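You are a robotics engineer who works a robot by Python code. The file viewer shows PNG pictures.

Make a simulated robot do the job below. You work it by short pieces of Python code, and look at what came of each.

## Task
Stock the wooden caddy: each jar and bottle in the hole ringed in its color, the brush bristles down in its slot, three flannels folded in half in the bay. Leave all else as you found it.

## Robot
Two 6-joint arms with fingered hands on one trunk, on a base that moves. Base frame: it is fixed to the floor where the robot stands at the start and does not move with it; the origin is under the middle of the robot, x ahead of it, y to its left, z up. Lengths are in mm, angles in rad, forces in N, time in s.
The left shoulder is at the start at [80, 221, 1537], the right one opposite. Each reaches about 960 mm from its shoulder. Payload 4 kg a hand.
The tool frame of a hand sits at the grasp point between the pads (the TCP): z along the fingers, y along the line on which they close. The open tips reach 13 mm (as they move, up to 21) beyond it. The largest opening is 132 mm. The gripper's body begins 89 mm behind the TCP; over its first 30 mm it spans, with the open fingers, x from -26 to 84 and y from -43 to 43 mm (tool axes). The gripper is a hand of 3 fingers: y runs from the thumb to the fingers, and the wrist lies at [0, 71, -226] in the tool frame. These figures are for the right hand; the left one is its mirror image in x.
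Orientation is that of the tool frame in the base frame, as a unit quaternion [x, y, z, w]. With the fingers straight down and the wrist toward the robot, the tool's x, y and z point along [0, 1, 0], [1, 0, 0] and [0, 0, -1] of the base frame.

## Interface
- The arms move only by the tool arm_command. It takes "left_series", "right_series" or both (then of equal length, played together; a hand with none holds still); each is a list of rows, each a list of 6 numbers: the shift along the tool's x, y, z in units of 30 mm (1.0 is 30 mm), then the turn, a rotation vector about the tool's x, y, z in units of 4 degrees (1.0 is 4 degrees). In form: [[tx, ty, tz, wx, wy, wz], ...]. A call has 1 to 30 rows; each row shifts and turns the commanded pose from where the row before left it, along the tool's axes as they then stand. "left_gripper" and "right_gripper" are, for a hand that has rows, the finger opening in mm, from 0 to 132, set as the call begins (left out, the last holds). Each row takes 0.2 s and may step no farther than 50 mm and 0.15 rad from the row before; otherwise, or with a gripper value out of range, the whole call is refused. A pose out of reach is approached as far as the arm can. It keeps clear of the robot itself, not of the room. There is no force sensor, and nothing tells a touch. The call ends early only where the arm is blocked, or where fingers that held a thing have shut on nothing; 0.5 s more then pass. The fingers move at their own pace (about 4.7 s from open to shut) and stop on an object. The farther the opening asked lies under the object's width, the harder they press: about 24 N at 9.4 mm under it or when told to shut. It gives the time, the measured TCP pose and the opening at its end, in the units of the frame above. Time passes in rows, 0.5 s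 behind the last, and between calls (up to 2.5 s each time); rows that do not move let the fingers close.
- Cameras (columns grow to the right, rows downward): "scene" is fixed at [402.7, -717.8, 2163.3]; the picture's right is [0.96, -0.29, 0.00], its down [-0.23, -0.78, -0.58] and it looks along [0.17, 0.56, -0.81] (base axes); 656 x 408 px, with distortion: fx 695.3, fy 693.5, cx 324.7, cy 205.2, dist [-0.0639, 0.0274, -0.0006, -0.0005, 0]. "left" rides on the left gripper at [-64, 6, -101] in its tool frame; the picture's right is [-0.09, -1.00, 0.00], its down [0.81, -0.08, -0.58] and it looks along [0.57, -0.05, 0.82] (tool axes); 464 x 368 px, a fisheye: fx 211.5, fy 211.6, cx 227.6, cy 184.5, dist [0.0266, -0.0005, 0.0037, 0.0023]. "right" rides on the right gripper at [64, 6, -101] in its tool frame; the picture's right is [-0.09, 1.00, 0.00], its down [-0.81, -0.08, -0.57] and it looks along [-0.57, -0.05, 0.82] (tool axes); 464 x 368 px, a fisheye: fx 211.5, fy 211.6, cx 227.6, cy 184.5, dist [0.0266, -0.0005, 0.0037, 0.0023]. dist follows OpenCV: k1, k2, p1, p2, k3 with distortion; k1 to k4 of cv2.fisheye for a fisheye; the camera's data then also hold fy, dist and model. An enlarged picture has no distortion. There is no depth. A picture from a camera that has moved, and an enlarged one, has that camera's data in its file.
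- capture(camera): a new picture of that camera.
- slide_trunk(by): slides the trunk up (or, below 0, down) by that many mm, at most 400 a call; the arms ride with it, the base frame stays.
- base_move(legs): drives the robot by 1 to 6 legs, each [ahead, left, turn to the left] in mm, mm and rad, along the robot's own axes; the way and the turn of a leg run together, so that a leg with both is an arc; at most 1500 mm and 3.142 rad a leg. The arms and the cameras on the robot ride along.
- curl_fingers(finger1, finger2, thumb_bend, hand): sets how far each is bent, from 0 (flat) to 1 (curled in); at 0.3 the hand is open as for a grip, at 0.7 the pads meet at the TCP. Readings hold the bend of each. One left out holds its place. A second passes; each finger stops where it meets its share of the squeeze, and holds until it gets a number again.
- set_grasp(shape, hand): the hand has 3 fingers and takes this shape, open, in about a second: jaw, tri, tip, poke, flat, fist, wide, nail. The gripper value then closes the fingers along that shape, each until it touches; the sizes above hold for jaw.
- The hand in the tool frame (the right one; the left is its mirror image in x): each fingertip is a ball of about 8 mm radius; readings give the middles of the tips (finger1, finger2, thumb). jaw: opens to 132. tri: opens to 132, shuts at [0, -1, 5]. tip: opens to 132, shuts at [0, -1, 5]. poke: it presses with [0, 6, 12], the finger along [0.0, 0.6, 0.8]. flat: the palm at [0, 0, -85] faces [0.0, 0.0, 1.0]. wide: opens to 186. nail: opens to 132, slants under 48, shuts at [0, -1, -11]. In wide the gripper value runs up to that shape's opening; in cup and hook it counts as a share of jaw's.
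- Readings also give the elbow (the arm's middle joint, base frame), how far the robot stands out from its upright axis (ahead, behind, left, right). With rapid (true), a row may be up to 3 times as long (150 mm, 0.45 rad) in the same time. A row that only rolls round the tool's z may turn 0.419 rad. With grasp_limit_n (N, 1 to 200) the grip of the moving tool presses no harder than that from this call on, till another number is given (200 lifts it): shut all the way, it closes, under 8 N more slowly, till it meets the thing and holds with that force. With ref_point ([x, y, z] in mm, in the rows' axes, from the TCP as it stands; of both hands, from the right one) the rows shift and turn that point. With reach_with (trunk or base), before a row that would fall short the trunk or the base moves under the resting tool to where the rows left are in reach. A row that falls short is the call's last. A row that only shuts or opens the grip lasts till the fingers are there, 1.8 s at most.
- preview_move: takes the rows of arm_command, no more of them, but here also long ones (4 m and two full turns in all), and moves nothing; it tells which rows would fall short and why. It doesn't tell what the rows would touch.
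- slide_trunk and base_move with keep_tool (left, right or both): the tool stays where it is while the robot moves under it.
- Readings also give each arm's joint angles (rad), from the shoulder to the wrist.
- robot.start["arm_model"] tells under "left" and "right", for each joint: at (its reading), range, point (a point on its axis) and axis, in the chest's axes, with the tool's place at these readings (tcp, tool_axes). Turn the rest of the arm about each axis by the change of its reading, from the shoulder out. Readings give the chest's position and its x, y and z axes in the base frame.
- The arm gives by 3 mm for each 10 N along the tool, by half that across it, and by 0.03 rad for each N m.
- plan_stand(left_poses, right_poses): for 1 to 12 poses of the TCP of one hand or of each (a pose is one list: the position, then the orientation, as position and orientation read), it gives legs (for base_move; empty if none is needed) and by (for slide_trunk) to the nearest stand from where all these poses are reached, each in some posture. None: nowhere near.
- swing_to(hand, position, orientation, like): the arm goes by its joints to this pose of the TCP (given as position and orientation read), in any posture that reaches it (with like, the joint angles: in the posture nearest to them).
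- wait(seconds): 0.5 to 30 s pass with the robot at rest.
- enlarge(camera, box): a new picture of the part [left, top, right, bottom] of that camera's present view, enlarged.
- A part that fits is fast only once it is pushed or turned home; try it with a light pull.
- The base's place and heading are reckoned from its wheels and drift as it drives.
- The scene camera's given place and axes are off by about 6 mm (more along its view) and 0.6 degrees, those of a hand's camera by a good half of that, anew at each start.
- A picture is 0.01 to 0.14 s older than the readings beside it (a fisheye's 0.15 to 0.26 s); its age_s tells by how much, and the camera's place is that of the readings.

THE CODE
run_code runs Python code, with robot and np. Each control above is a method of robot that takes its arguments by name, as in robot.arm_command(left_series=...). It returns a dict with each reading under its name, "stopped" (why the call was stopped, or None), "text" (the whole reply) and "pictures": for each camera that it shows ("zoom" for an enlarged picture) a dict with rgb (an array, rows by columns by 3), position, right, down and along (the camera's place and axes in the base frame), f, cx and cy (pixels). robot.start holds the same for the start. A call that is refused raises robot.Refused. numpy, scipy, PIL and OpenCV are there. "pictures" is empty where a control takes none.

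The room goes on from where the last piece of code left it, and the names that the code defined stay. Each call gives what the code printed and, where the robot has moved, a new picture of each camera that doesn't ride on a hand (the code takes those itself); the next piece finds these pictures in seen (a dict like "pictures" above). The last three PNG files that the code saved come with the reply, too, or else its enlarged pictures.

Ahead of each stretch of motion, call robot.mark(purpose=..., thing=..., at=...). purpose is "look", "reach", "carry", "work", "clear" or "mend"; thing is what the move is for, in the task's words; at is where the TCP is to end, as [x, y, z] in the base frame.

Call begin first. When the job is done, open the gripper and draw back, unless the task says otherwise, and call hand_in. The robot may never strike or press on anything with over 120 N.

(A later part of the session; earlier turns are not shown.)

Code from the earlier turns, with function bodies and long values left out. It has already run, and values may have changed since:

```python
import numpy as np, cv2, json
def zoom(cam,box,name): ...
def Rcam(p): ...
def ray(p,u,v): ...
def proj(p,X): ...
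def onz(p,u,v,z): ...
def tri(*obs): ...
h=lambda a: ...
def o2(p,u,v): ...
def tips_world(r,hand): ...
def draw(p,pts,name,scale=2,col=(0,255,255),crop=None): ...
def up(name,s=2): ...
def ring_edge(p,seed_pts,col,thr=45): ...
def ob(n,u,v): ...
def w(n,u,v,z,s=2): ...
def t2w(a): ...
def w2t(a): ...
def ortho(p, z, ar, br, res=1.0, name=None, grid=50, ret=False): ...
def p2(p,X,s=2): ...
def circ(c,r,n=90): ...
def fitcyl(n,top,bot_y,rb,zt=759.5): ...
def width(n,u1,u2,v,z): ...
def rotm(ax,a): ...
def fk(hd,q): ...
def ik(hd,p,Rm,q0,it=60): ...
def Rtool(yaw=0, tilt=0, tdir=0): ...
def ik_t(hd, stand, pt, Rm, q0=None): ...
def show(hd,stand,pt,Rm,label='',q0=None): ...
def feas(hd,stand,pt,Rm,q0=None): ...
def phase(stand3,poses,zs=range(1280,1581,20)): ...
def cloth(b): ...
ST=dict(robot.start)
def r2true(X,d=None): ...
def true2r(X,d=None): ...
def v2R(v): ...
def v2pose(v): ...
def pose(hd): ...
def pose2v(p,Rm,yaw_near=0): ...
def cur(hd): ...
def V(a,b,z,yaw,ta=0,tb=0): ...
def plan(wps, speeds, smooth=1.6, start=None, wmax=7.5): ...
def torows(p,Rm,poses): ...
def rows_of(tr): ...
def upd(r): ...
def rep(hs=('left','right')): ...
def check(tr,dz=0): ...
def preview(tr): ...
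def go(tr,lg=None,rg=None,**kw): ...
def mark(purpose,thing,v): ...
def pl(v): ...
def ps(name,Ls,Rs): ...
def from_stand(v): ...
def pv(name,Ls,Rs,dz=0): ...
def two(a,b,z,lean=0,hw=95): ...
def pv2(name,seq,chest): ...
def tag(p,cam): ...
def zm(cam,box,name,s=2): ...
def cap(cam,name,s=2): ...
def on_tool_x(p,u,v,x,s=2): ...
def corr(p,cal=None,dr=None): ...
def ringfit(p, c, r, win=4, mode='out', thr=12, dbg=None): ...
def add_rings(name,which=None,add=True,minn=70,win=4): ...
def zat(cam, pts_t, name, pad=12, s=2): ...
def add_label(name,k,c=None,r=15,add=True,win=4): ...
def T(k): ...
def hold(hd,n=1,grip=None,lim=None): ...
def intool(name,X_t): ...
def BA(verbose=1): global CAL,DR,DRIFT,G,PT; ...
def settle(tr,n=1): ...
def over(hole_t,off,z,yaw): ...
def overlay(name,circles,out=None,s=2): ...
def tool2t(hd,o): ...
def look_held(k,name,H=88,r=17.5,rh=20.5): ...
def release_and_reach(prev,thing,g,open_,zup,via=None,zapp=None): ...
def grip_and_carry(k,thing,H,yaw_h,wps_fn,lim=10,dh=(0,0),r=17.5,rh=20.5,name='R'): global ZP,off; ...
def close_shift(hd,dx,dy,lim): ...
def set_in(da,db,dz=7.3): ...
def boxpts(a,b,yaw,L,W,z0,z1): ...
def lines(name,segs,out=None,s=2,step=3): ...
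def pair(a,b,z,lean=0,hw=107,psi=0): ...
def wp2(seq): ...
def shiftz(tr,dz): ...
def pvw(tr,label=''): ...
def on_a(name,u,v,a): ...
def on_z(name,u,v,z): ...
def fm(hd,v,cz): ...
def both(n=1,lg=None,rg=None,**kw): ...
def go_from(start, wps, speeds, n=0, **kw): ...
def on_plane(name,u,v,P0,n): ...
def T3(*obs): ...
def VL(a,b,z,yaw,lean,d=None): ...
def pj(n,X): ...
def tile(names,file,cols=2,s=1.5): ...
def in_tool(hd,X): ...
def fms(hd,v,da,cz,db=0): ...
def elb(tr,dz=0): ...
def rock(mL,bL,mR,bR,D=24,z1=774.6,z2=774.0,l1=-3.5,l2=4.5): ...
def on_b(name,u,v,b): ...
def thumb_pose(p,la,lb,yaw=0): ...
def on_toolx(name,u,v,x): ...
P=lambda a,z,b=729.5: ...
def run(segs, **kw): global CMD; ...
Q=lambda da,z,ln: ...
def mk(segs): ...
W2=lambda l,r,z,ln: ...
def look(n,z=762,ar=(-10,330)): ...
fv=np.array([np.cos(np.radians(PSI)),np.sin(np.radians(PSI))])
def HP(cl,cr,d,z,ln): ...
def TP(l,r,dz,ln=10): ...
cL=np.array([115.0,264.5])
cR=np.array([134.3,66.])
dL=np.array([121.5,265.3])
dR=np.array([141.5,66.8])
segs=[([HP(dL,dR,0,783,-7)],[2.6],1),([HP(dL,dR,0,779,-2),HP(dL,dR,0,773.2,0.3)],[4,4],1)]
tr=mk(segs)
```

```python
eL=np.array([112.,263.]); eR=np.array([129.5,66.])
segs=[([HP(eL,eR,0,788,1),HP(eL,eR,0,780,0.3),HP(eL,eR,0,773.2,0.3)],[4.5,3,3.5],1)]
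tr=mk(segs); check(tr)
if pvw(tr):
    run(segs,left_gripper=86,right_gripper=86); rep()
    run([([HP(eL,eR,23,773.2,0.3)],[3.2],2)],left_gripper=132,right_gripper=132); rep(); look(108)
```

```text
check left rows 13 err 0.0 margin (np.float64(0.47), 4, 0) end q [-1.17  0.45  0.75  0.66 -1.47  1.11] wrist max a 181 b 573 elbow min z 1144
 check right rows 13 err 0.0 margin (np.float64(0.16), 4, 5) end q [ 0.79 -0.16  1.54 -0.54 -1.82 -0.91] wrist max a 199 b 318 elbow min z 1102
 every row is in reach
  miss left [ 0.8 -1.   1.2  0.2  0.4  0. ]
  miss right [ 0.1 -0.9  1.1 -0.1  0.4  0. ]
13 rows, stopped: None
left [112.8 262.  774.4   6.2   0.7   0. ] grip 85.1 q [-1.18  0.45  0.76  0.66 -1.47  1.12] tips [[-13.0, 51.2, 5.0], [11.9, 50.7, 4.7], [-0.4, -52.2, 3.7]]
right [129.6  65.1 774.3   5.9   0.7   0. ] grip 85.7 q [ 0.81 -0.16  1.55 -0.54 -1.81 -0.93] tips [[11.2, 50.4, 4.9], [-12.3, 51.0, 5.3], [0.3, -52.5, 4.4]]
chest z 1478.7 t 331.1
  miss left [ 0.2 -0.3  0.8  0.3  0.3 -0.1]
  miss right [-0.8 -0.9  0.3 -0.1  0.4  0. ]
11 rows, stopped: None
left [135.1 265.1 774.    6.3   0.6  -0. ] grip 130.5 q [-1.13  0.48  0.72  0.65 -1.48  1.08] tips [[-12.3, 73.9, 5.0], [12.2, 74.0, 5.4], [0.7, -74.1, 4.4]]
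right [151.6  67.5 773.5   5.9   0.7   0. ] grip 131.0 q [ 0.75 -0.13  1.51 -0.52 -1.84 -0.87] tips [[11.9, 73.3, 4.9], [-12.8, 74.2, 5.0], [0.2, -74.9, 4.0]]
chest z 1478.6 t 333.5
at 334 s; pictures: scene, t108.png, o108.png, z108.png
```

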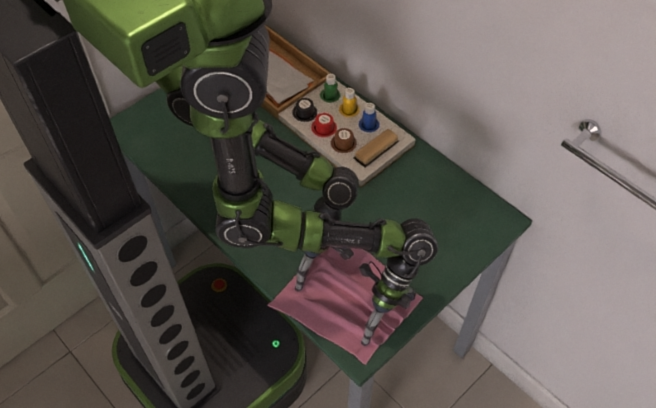

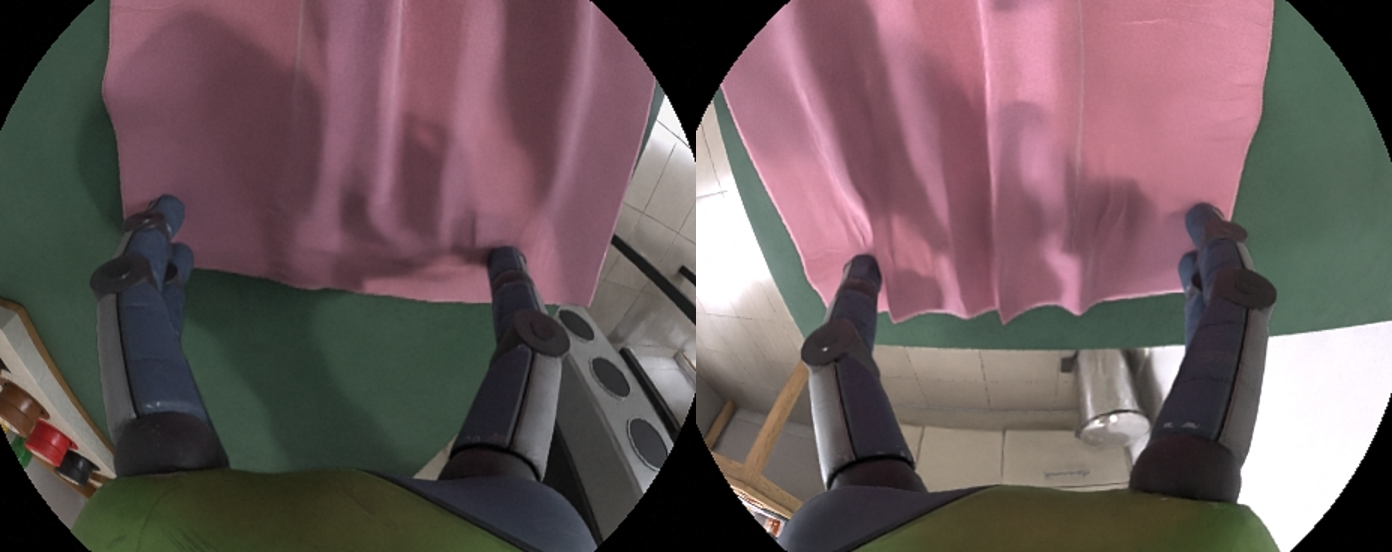

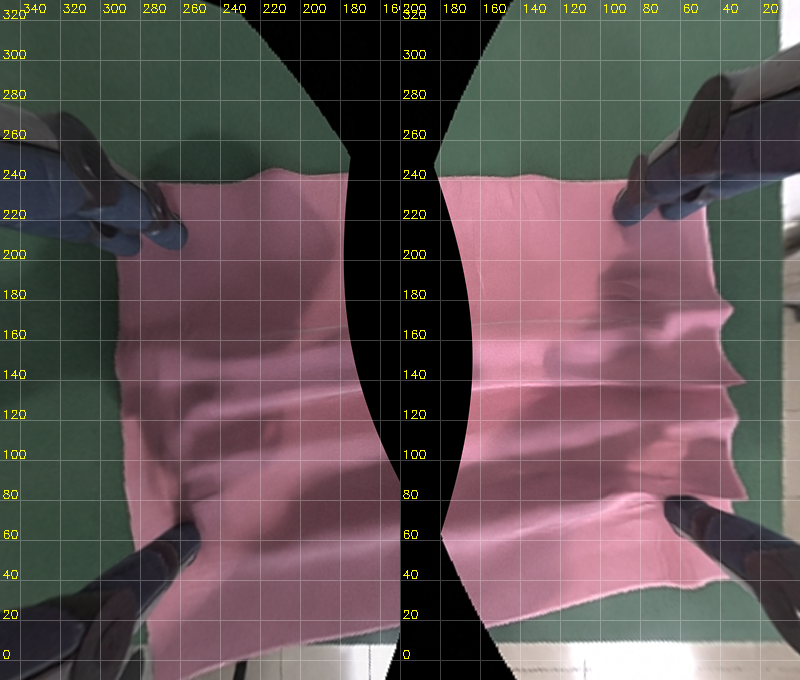

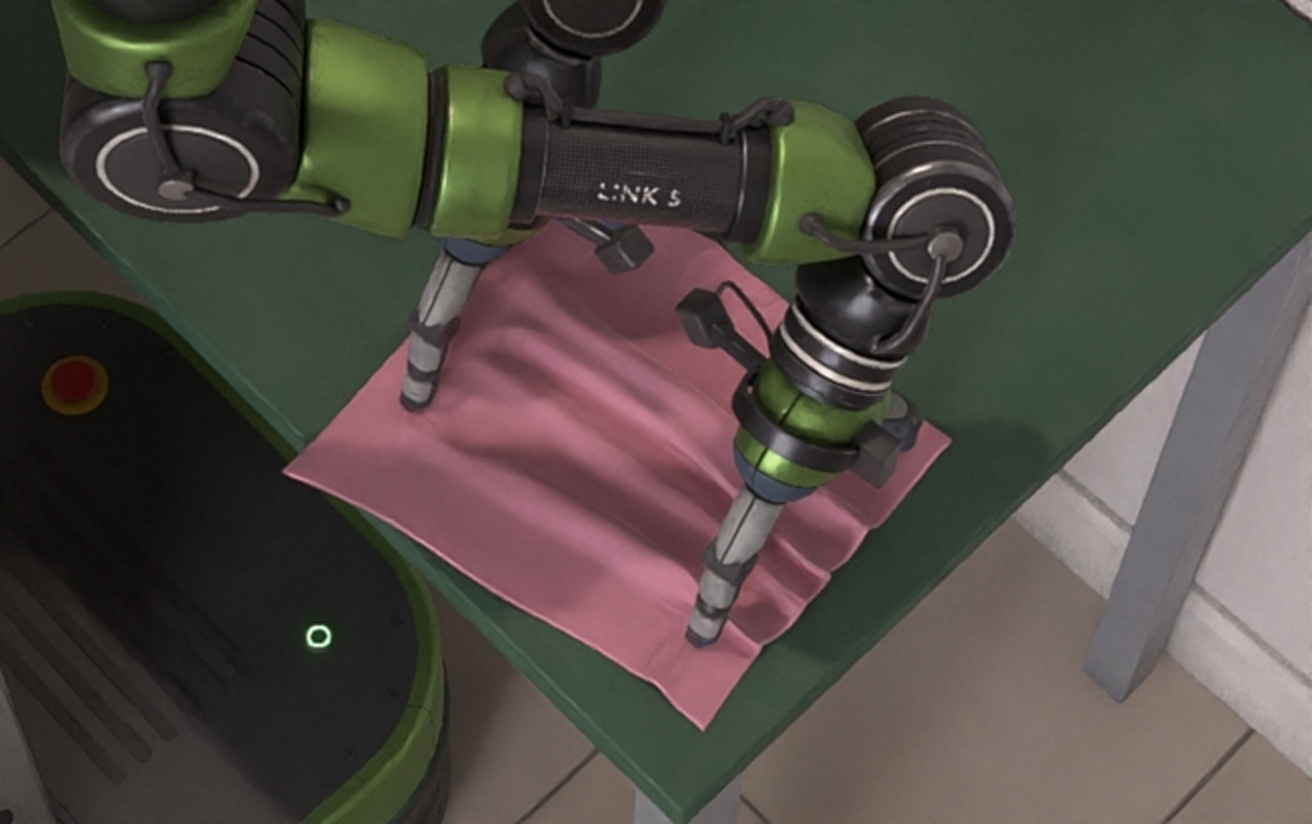

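```python
gL=np.array([135.,265.4]); gR=np.array([152.3,68.4])
segs=[([HP(gL,gR,0,778.4,-4.5)],[3],1),([(HP(gL,gR,60,778.4,-4.5)[0],HP(gL,gR,66,778.4,-4.5)[1])],[11],1)]
tr=mk(segs); check(tr)
if pvw(tr):
    mark('mend','pink flannel',segs[-1][0][-1][1]); run(segs); rep(); look(109)
```

```text
check left rows 12 err 2.9 margin (np.float64(0.13), 2, 10) end q [-0.99  0.76  0.17  0.68 -1.4   0.8 ] wrist max a 280 b 542 elbow min z 1168
 check right rows 12 err 0.0 margin (np.float64(0.04), 4, 11) end q [ 0.57  0.05  1.31 -0.5  -1.97 -0.72] wrist max a 306 b 293 elbow min z 1102
 every row is in reach
  miss left [ 1.1 -0.5  0.8  0.3  0.6  0.2]
  miss right [ 0.3 -0.6  0.6 -0.1  0.8 -0. ]
12 rows, stopped: None
left [195.8 271.2 779.2   6.3  -3.8  -0.3] grip 130.5 q [-1.    0.77  0.15  0.68 -1.39  0.81] tips [[-12.3, 73.9, 5.0], [12.2, 74.0, 5.4], [0.5, -75.5, 3.8]]
right [218.2  74.7 779.    5.9  -3.7  -0.5] grip 131.9 q [ 0.58  0.03  1.35 -0.49 -1.96 -0.74] tips [[11.8, 74.6, 5.0], [-12.8, 74.2, 5.0], [0.2, -74.9, 4.0]]
chest z 1477.8 t 336.5
at 336 s; pictures: scene, t109.png, o109.png, z109.png
```

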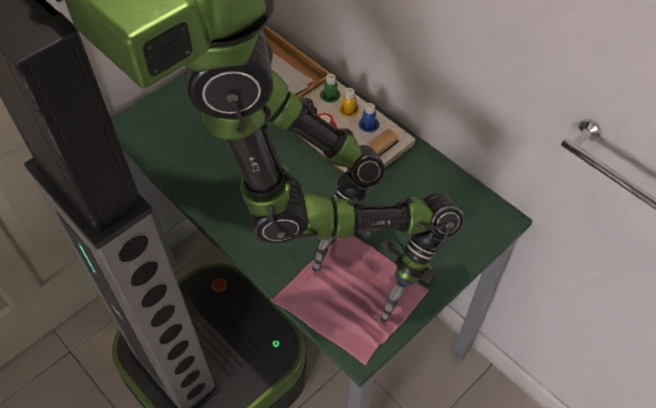

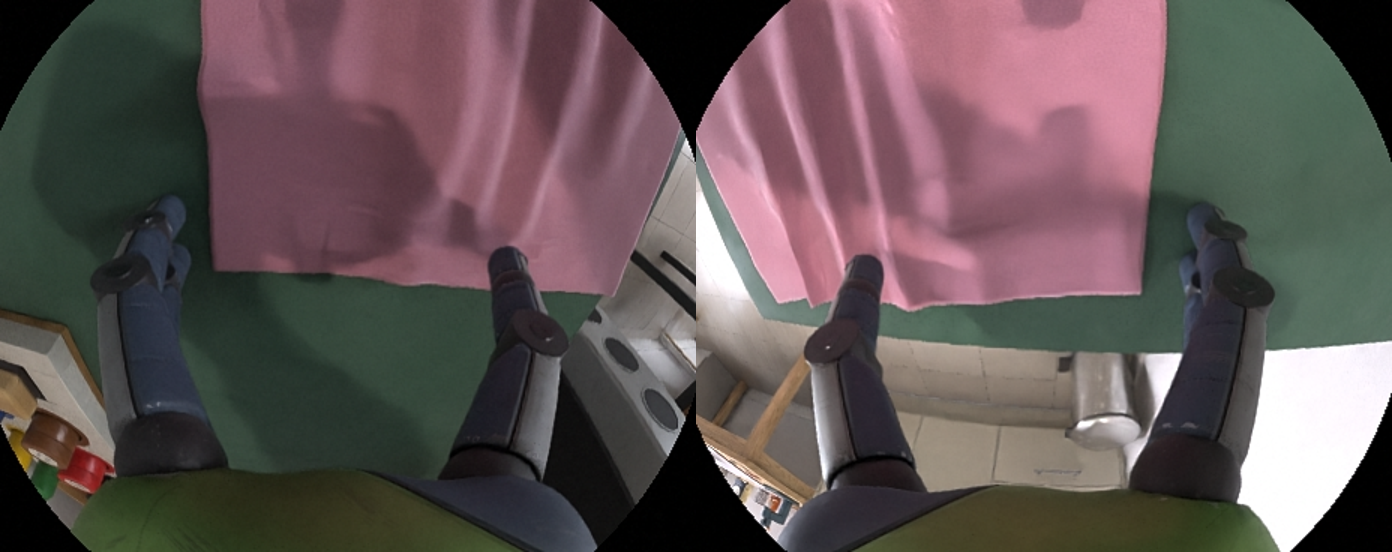

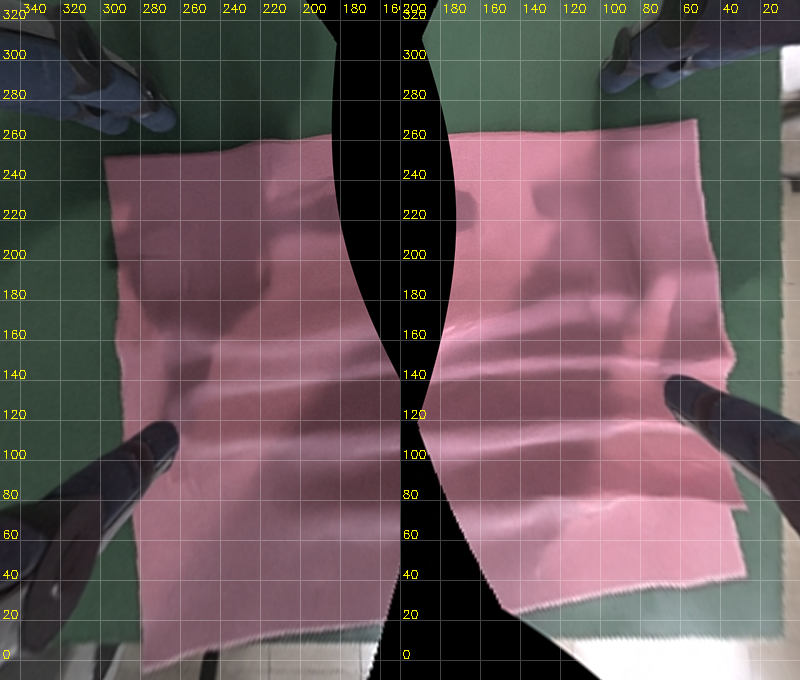

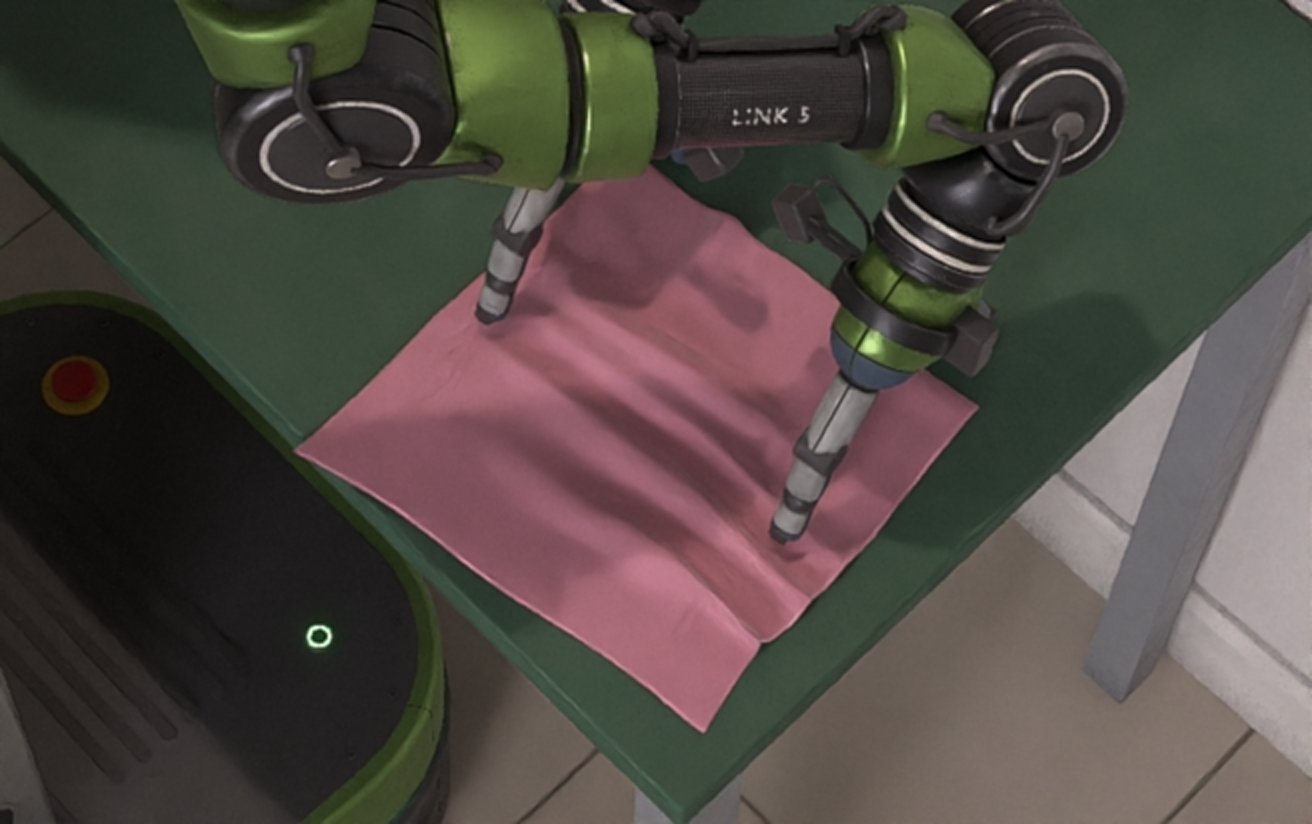

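```python
gL2,gR2=gL+60*fv,gR+66*fv
cL=np.array([135.5,265.5]); cR=np.array([145.5,67.])
segs=[([HP(gL2,gR2,-3,792,-2),HP(cL,cR,6,794,4.5),HP(cL,cR,0,786,4.5)],[7,5,4],1)]
tr=mk(segs); check(tr)
if pvw(tr):
    mark('reach','pink flannel',segs[-1][0][-1][1]); run(segs,left_gripper=38,right_gripper=38); rep()
    segs=[([HP(cL,cR,0,780,4.5),HP(cL,cR,0,774.6,4.5)],[7,5],1),([HP(cL,cR,25,774.6,4.5)],[7],1)]
    mark('work','pink flannel',segs[-1][0][-1][1]); run(segs); rep(); look(110)
```

```text
check left rows 20 err 1114.0 margin (np.float64(0.0), 1, 1) end q [-1.08  2.16  0.03  1.37 -1.59 -3.  ] wrist max a 323 b 494 elbow min z 1247
 check right rows 20 err 0.0 margin (np.float64(0.03), 4, 2) end q [ 0.8  -0.18  1.61 -0.49 -1.82 -0.93] wrist max a 303 b 310 elbow min z 1101
 every row is in reach
  miss left [ 0.5 -0.4  0.4  0.4  0.5  0.2]
  miss right [-0.  -1.5 -0.6 -0.2  0.8  0.1]
20 rows, stopped: None
left [136.  265.1 786.4   6.4   5.    0.7] grip 37.0 q [-1.16  0.42  0.87  0.58 -1.5   1.17] tips [[-12.1, 26.2, 5.4], [11.4, 27.4, 4.7], [-0.1, -28.7, 4.1]]
right [145.5  65.5 785.4   5.8   5.3   0.6] grip 37.0 q [ 0.82 -0.18  1.61 -0.48 -1.8  -0.94] tips [[11.6, 28.0, 4.9], [-11.9, 27.2, 5.3], [0.0, -28.0, 3.9]]
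chest z 1478.2 t 341.0
  miss left [ 0.6 -0.1  1.1  0.2  0.4  0.1]
  miss right [ 0.3 -1.7  1.4 -0.1  0.4 -0. ]
10 rows, stopped: None
left [161.  268.  775.7   6.2   4.9   0.6] grip 29.7 q [-1.12  0.48  0.74  0.57 -1.47  1.09] tips [[-12.3, 19.8, 5.2], [12.5, 19.6, 5.1], [-0.7, -22.7, 2.8]]
right [170.7  67.9 776.    5.9   4.9   0.4] grip 34.4 q [ 0.75 -0.13  1.53 -0.46 -1.81 -0.87] tips [[11.6, 28.0, 4.9], [-11.9, 27.2, 5.3], [0.3, -23.7, 2.5]]
chest z 1478.1 t 343.5
at 344 s; pictures: scene, t110.png, o110.png, z110.png
```

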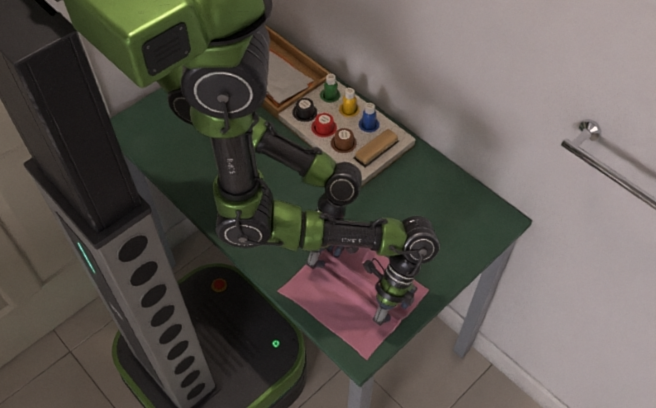

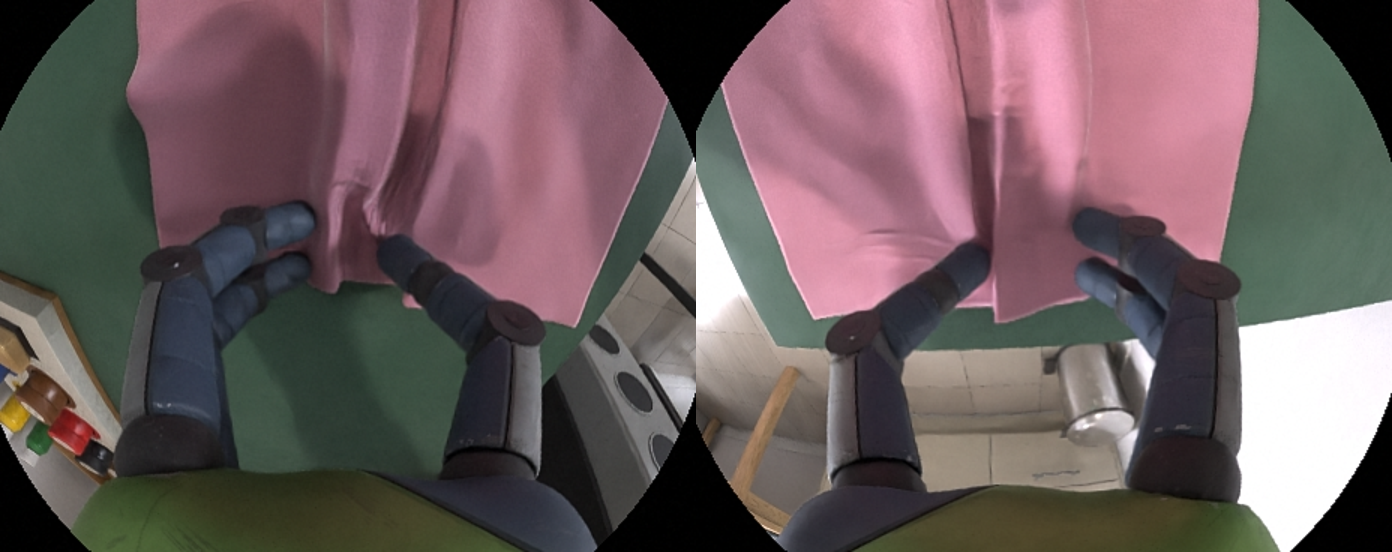

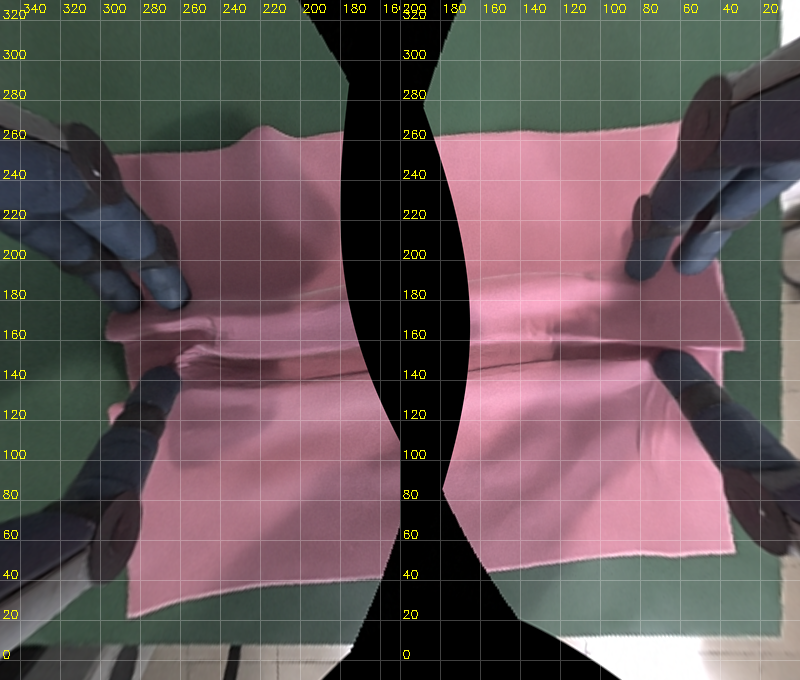

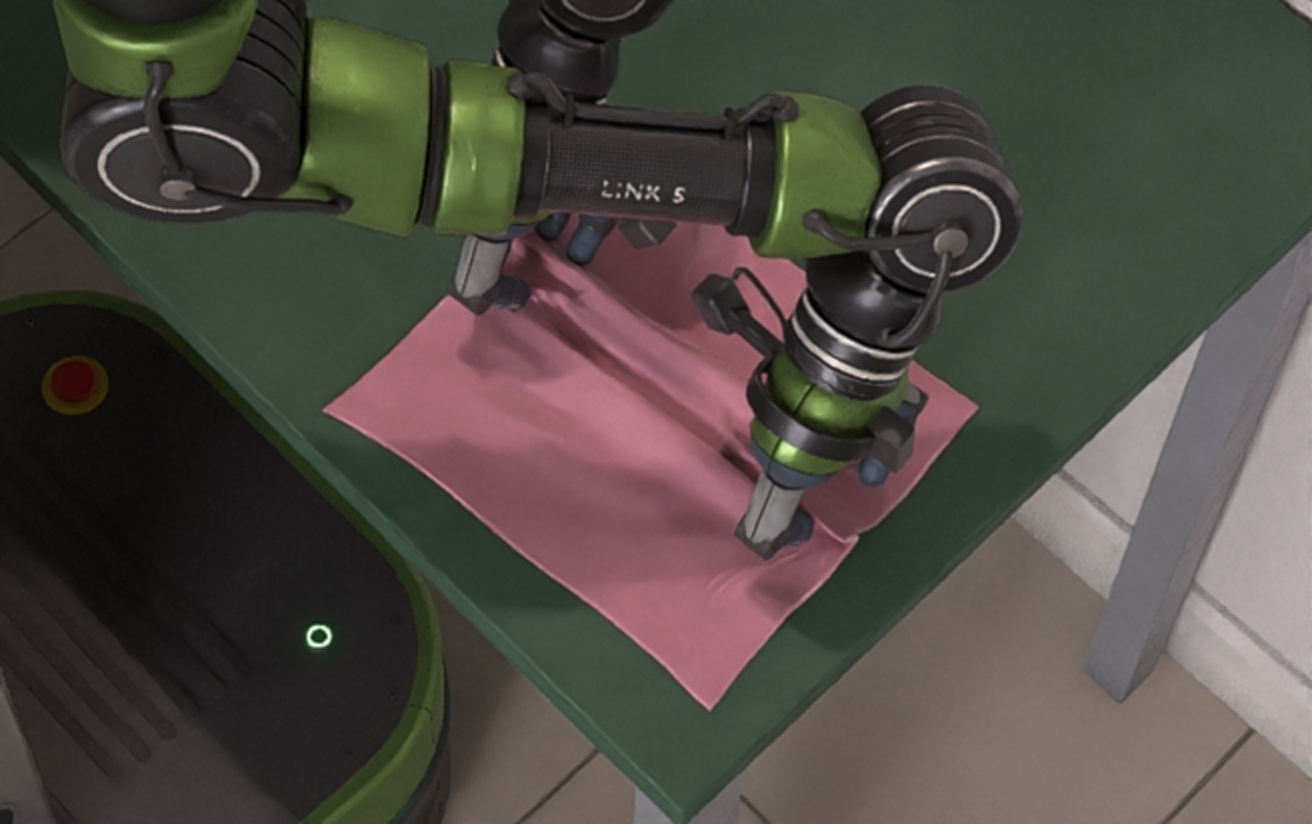

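```python
hL,hR=cL+25*fv,cR+25*fv
segs=[([HP(hL,hR,-1,777.5,1),HP(hL,hR,-1,774.0,-3.8)],[3,3],1),([HP(hL,hR,-27,774.0,-3.8)],[7],1)]
tr=mk(segs); check(tr)
if pvw(tr):
    mark('work','pink flannel',segs[-1][0][-1][1]); run(segs,left_gripper=38,right_gripper=38); rep(); look(111)
```

```text
check left rows 11 err 0.0 margin (np.float64(0.45), 2, 4) end q [-1.1   0.53  0.6   0.71 -1.49  1.01] wrist max a 244 b 544 elbow min z 1166
 check right rows 11 err 0.0 margin (np.float64(0.09), 4, 3) end q [ 0.72 -0.1   1.47 -0.57 -1.89 -0.86] wrist max a 254 b 294 elbow min z 1101
 every row is in reach
  miss left [ 2.  -1.3  2.9  0.1  1.  -0. ]
  miss right [ 2.5 -1.4  2.4 -0.2  1.3  0.2]
11 rows, stopped: None
left [135.5 264.  776.9   6.1  -2.8  -0.4] grip 38.6 q [-1.11  0.51  0.66  0.69 -1.5   1.04] tips [[-12.3, 27.2, 4.7], [12.5, 30.2, 4.7], [-0.2, -28.1, 4.3]]
right [146.   65.4 776.4   5.8  -2.5  -0.2] grip 39.5 q [ 0.74 -0.11  1.49 -0.56 -1.88 -0.88] tips [[11.5, 32.3, 5.7], [-12.1, 24.9, 5.3], [-0.1, -27.1, 3.8]]
chest z 1478.2 t 346.5
at 347 s; pictures: scene, t111.png, o111.png, z111.png
```

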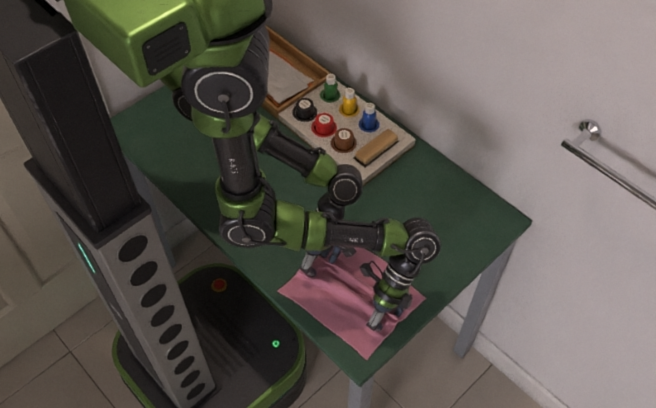

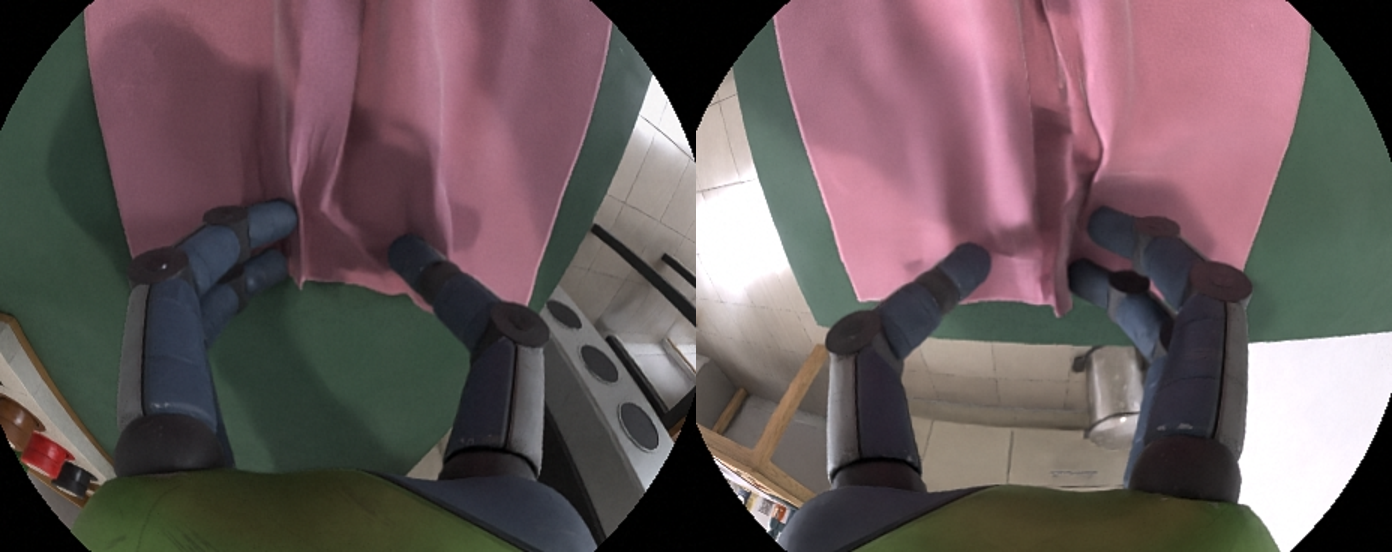

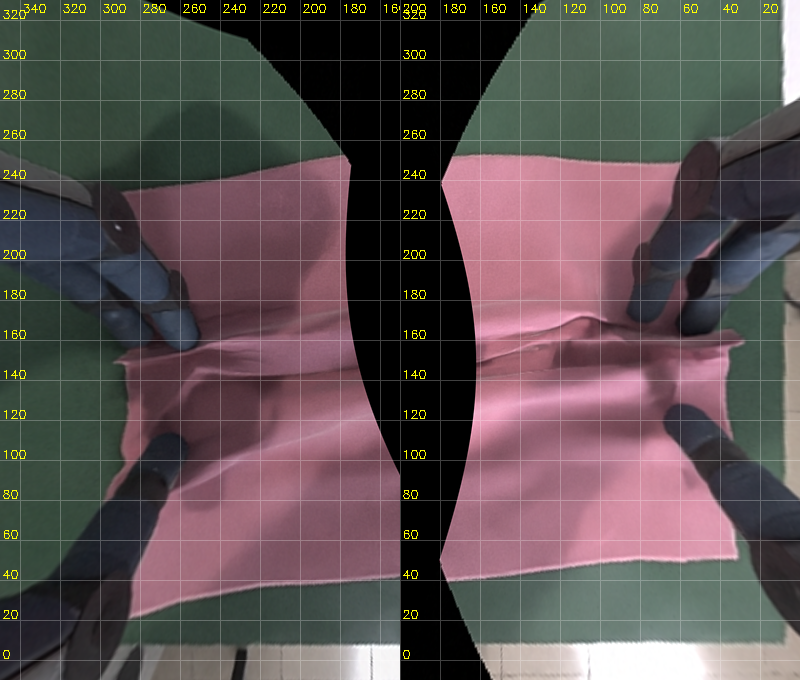

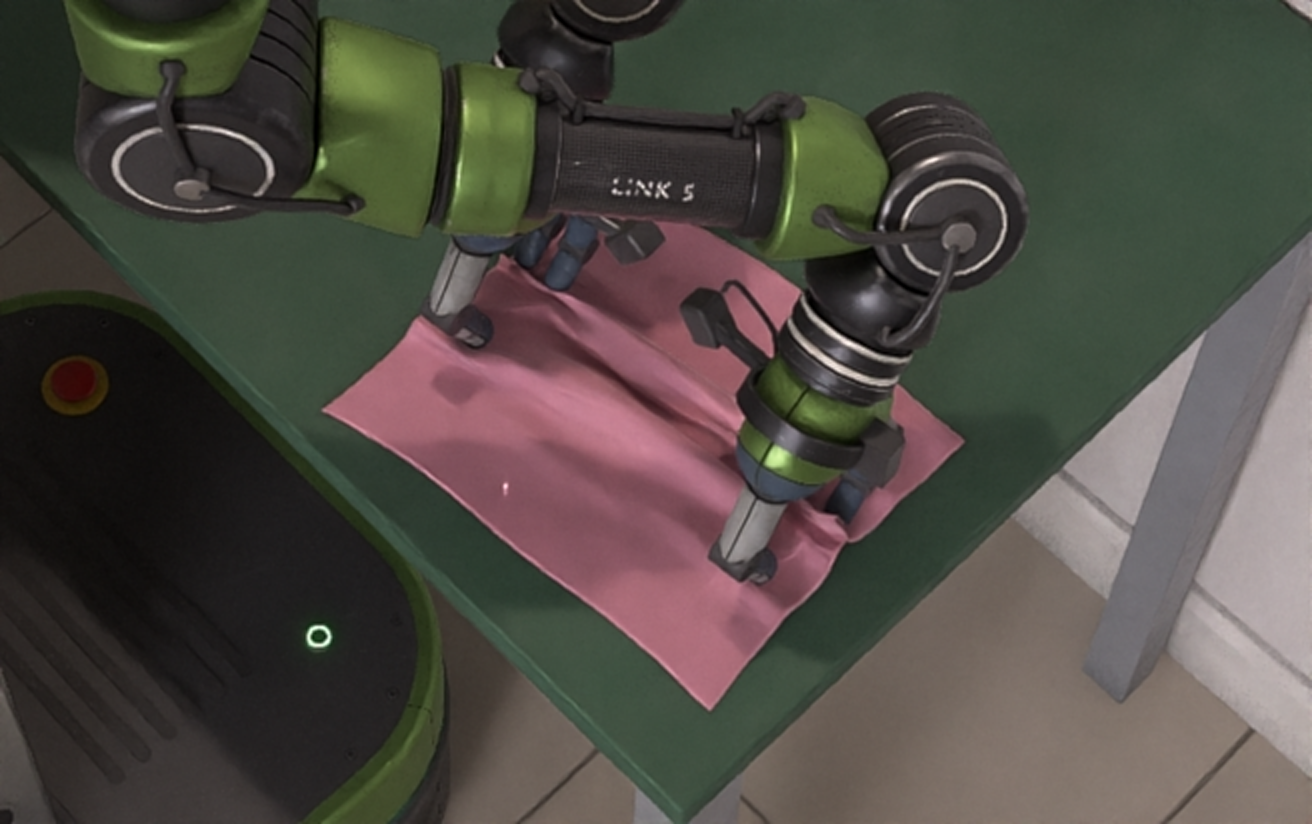

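```python
zm('left',[160,70,330,230],'Lz111'); zm('right',[140,70,310,240],'Rz111')
print({k:v for k,v in ST.items() if 'bend' in k or 'shape' in k or 'grasp' in k})
```

```text
{'left_shape': 'jaw', 'left_bend': [0.59, 0.57, 0.59], 'right_shape': 'jaw', 'right_bend': [0.56, 0.6, 0.59]}
at 347 s; pictures: Lz111.png, Rz111.png
```

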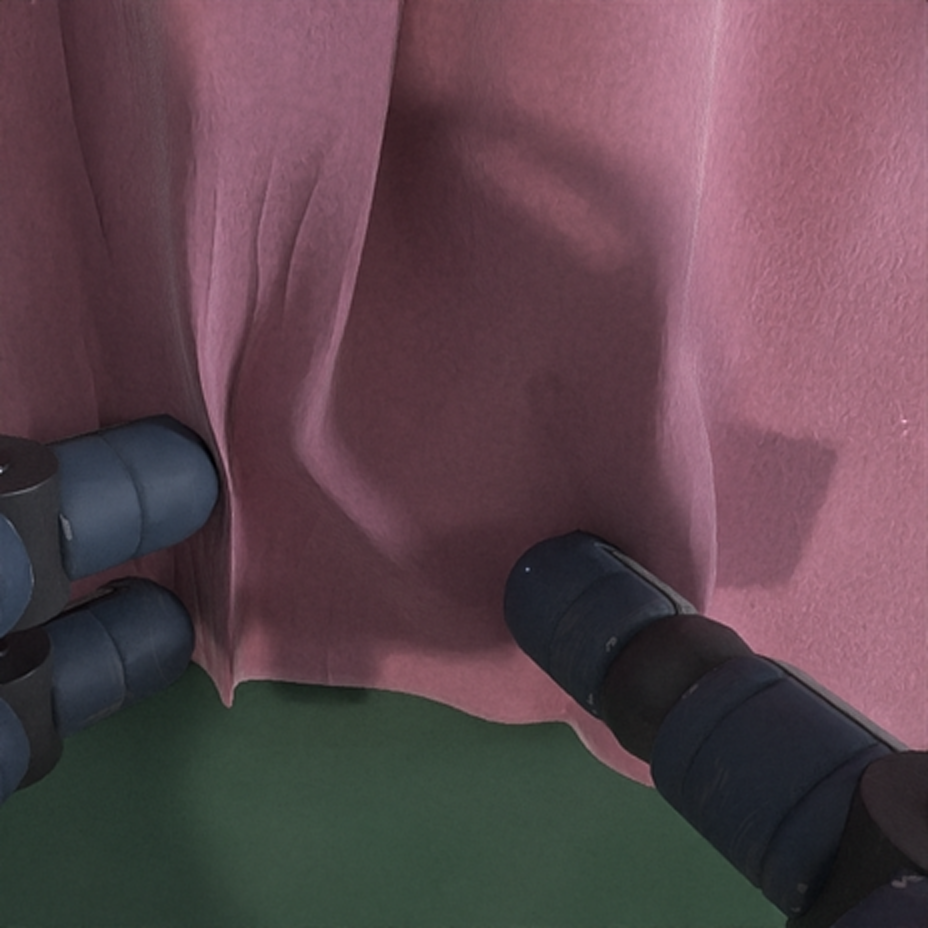

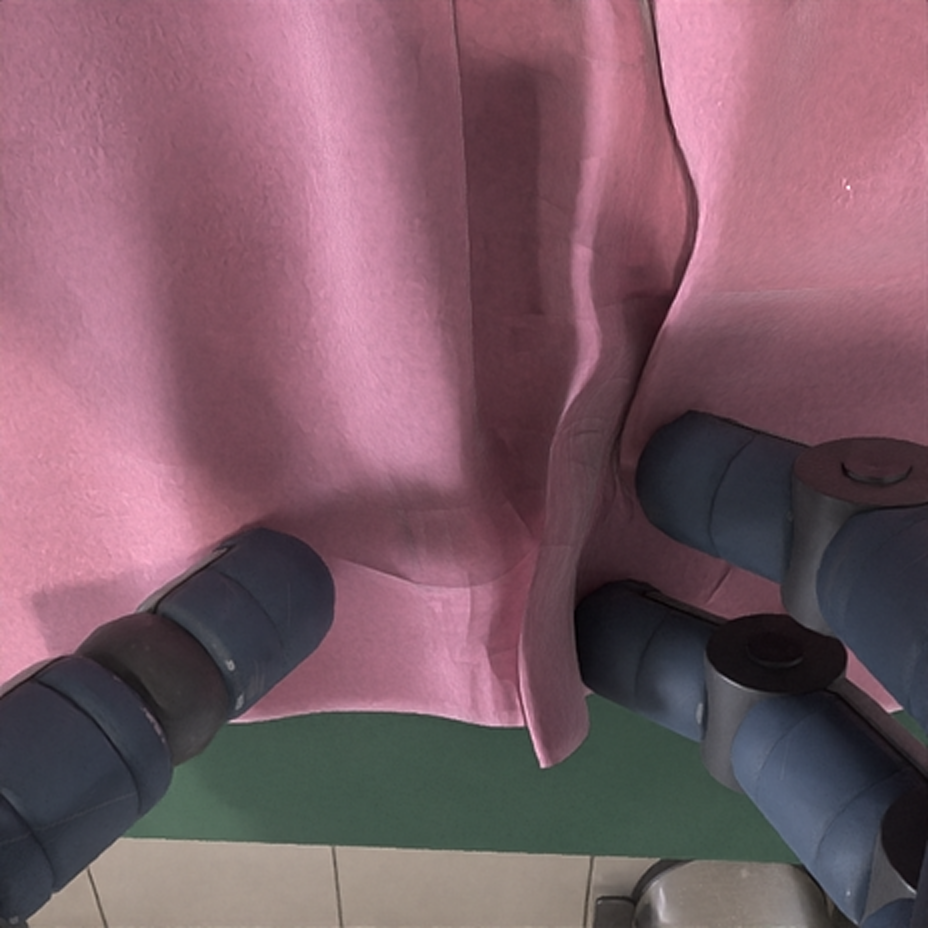

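```python
kL,kR=hL-27*fv,hR-27*fv
l0,r0=np.array([211.,273.]),np.array([224.,76.])
segs=[([HP(kL,kR,3,781,-3),HP(kL,kR,8,808,5),TP(l0-12*fv,r0-12*fv,34,20),TP(l0,r0,14,22)],[5,14,26,12],1)]
tr=mk(segs); check(tr)
if pvw(tr):
    mark('mend','pink flannel',segs[-1][0][-1][1]); run(segs); rep(); look(112)
```

```text
check left rows 11 err 0.0 margin (np.float64(0.44), 4, 4) end q [-1.1   0.44  0.88  0.3  -1.44  1.15] wrist max a 219 b 569 elbow min z 1148
 check right rows 11 err 0.0 margin (np.float64(0.11), 4, 1) end q [ 0.72 -0.13  1.61 -0.23 -1.69 -0.83] wrist max a 229 b 310 elbow min z 1101
 every row is in reach
  miss left [ 0.3 -0.1  1.8  0.1  0.6  0.1]
  miss right [ 0.1 -1.1  1.  -0.1  0.5  0. ]
11 rows, stopped: None
left [235.3 275.5 798.8   6.1  22.5   2.4] grip 37.5 q [-1.11  0.43  0.9   0.29 -1.45  1.17] tips [[-12.3, 27.2, 4.7], [11.4, 26.0, 5.1], [-0.2, -28.1, 4.3]]
right [248.1  77.4 798.    5.9  22.4   2.3] grip 39.2 q [ 0.73 -0.14  1.62 -0.23 -1.69 -0.84] tips [[12.0, 26.1, 5.0], [-12.5, 26.0, 4.9], [-0.2, -28.4, 4.4]]
chest z 1478.2 t 349.5
at 349 s; pictures: scene, t112.png, o112.png, z112.png
```

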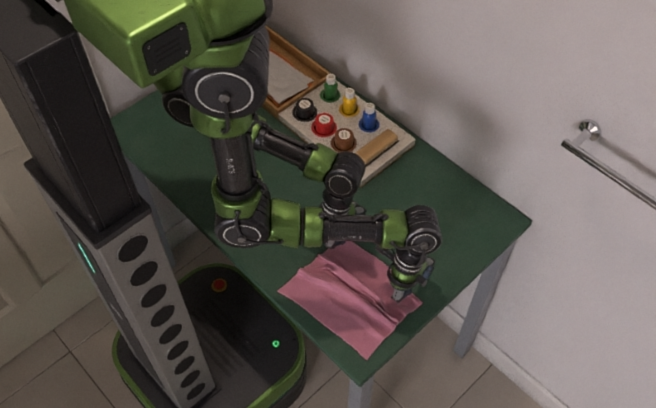

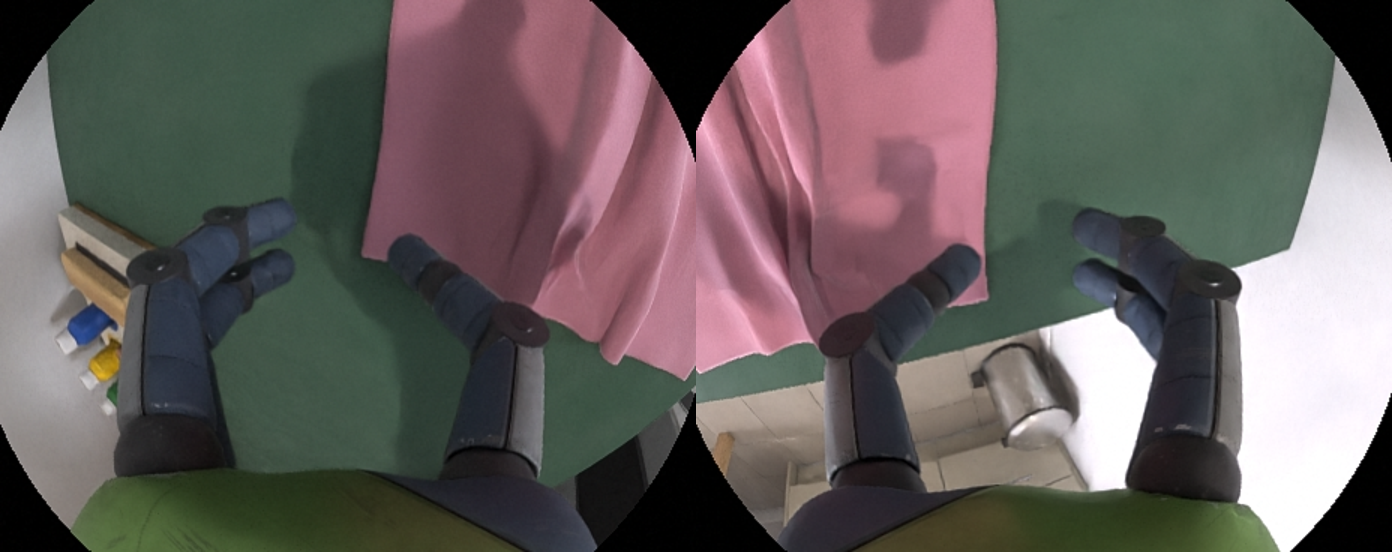

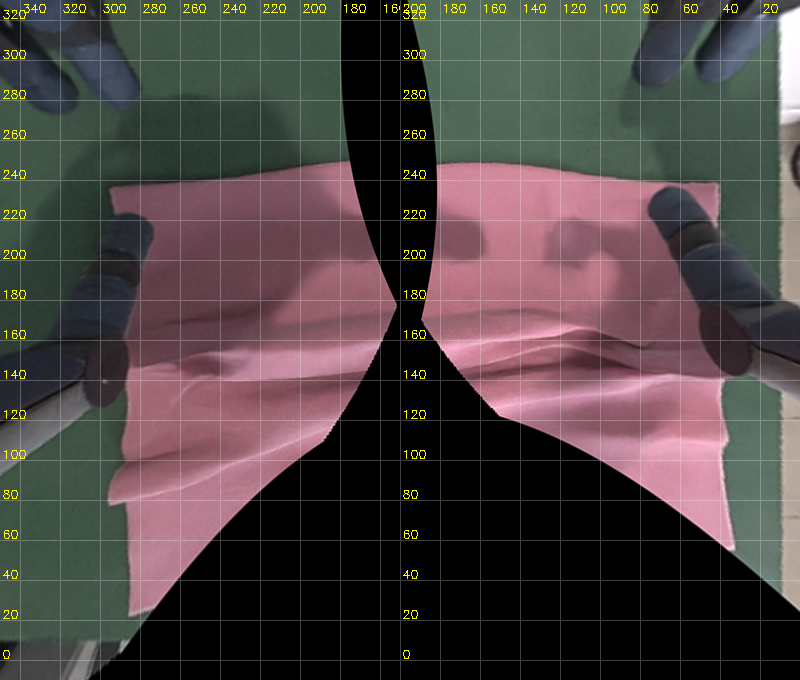

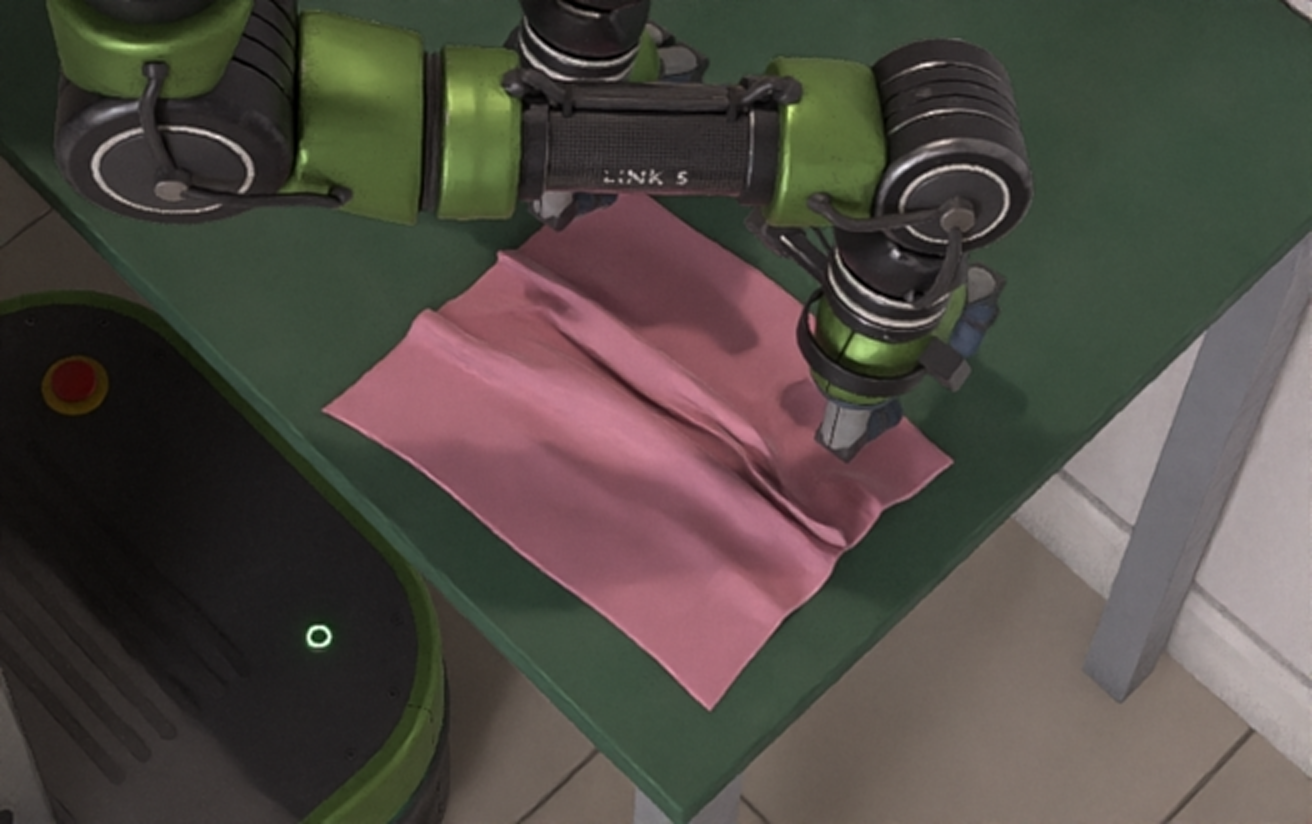

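```python
def TQ(l,r,dz,ln,psi):
    out=[]; c,s=np.cos(np.radians(psi)),np.sin(np.radians(psi))
    for p in (l,r):
        v=V(0,0,0,psi,ln*c,ln*s); v[:3]=np.array([p[0],p[1],768.6+dz])-v2R(v)@np.array([0,-27.8,4.3]); out.append(v)
    return tuple(out)
l0,r0=np.array([213.,270.]),np.array([214.,68.]); l1,r1=np.array([310.,292.]),np.array([312.,86.])
segs=[([TQ(l0,r0,7,22,6),TQ(l0,r0,0,22,6)],[8,5],1),([TQ(l1,r1,0,26,6)],[12],1)]
tr=mk(segs); check(tr)
if pvw(tr):
    mark('mend','pink flannel',segs[-1][0][-1][1]); run(segs); rep(); look(113,ar=(20,360))
```

```text
check left rows 17 err 0.0 margin (np.float64(0.51), 2, 16) end q [-0.95  0.61  0.54  0.22 -1.28  0.98] wrist max a 298 b 559 elbow min z 1156
 check right rows 17 err 0.0 margin (np.float64(0.32), 4, 0) end q [ 0.58  0.02  1.41 -0.16 -1.62 -0.68] wrist max a 300 b 299 elbow min z 1101
 every row is in reach
  miss left [ 0.   0.1  2.8  0.   0.5 -0.1]
  miss right [-0.3 -1.4  2.  -0.2  0.6  0. ]
17 rows, stopped: None
left [333.  294.5 787.5   6.   26.4   2.6] grip 37.5 q [-0.96  0.57  0.62  0.21 -1.31  1.  ] tips [[-12.3, 27.2, 4.7], [11.4, 26.0, 5.1], [-0.2, -28.1, 4.3]]
right [334.7  87.1 786.7   5.8  26.5   2.7] grip 39.5 q [ 0.59  0.    1.44 -0.15 -1.62 -0.69] tips [[12.0, 26.1, 5.0], [-12.5, 26.0, 4.9], [-0.2, -28.4, 4.4]]
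chest z 1478.2 t 353.1
at 353 s; pictures: scene, t113.png, o113.png, z113.png
```

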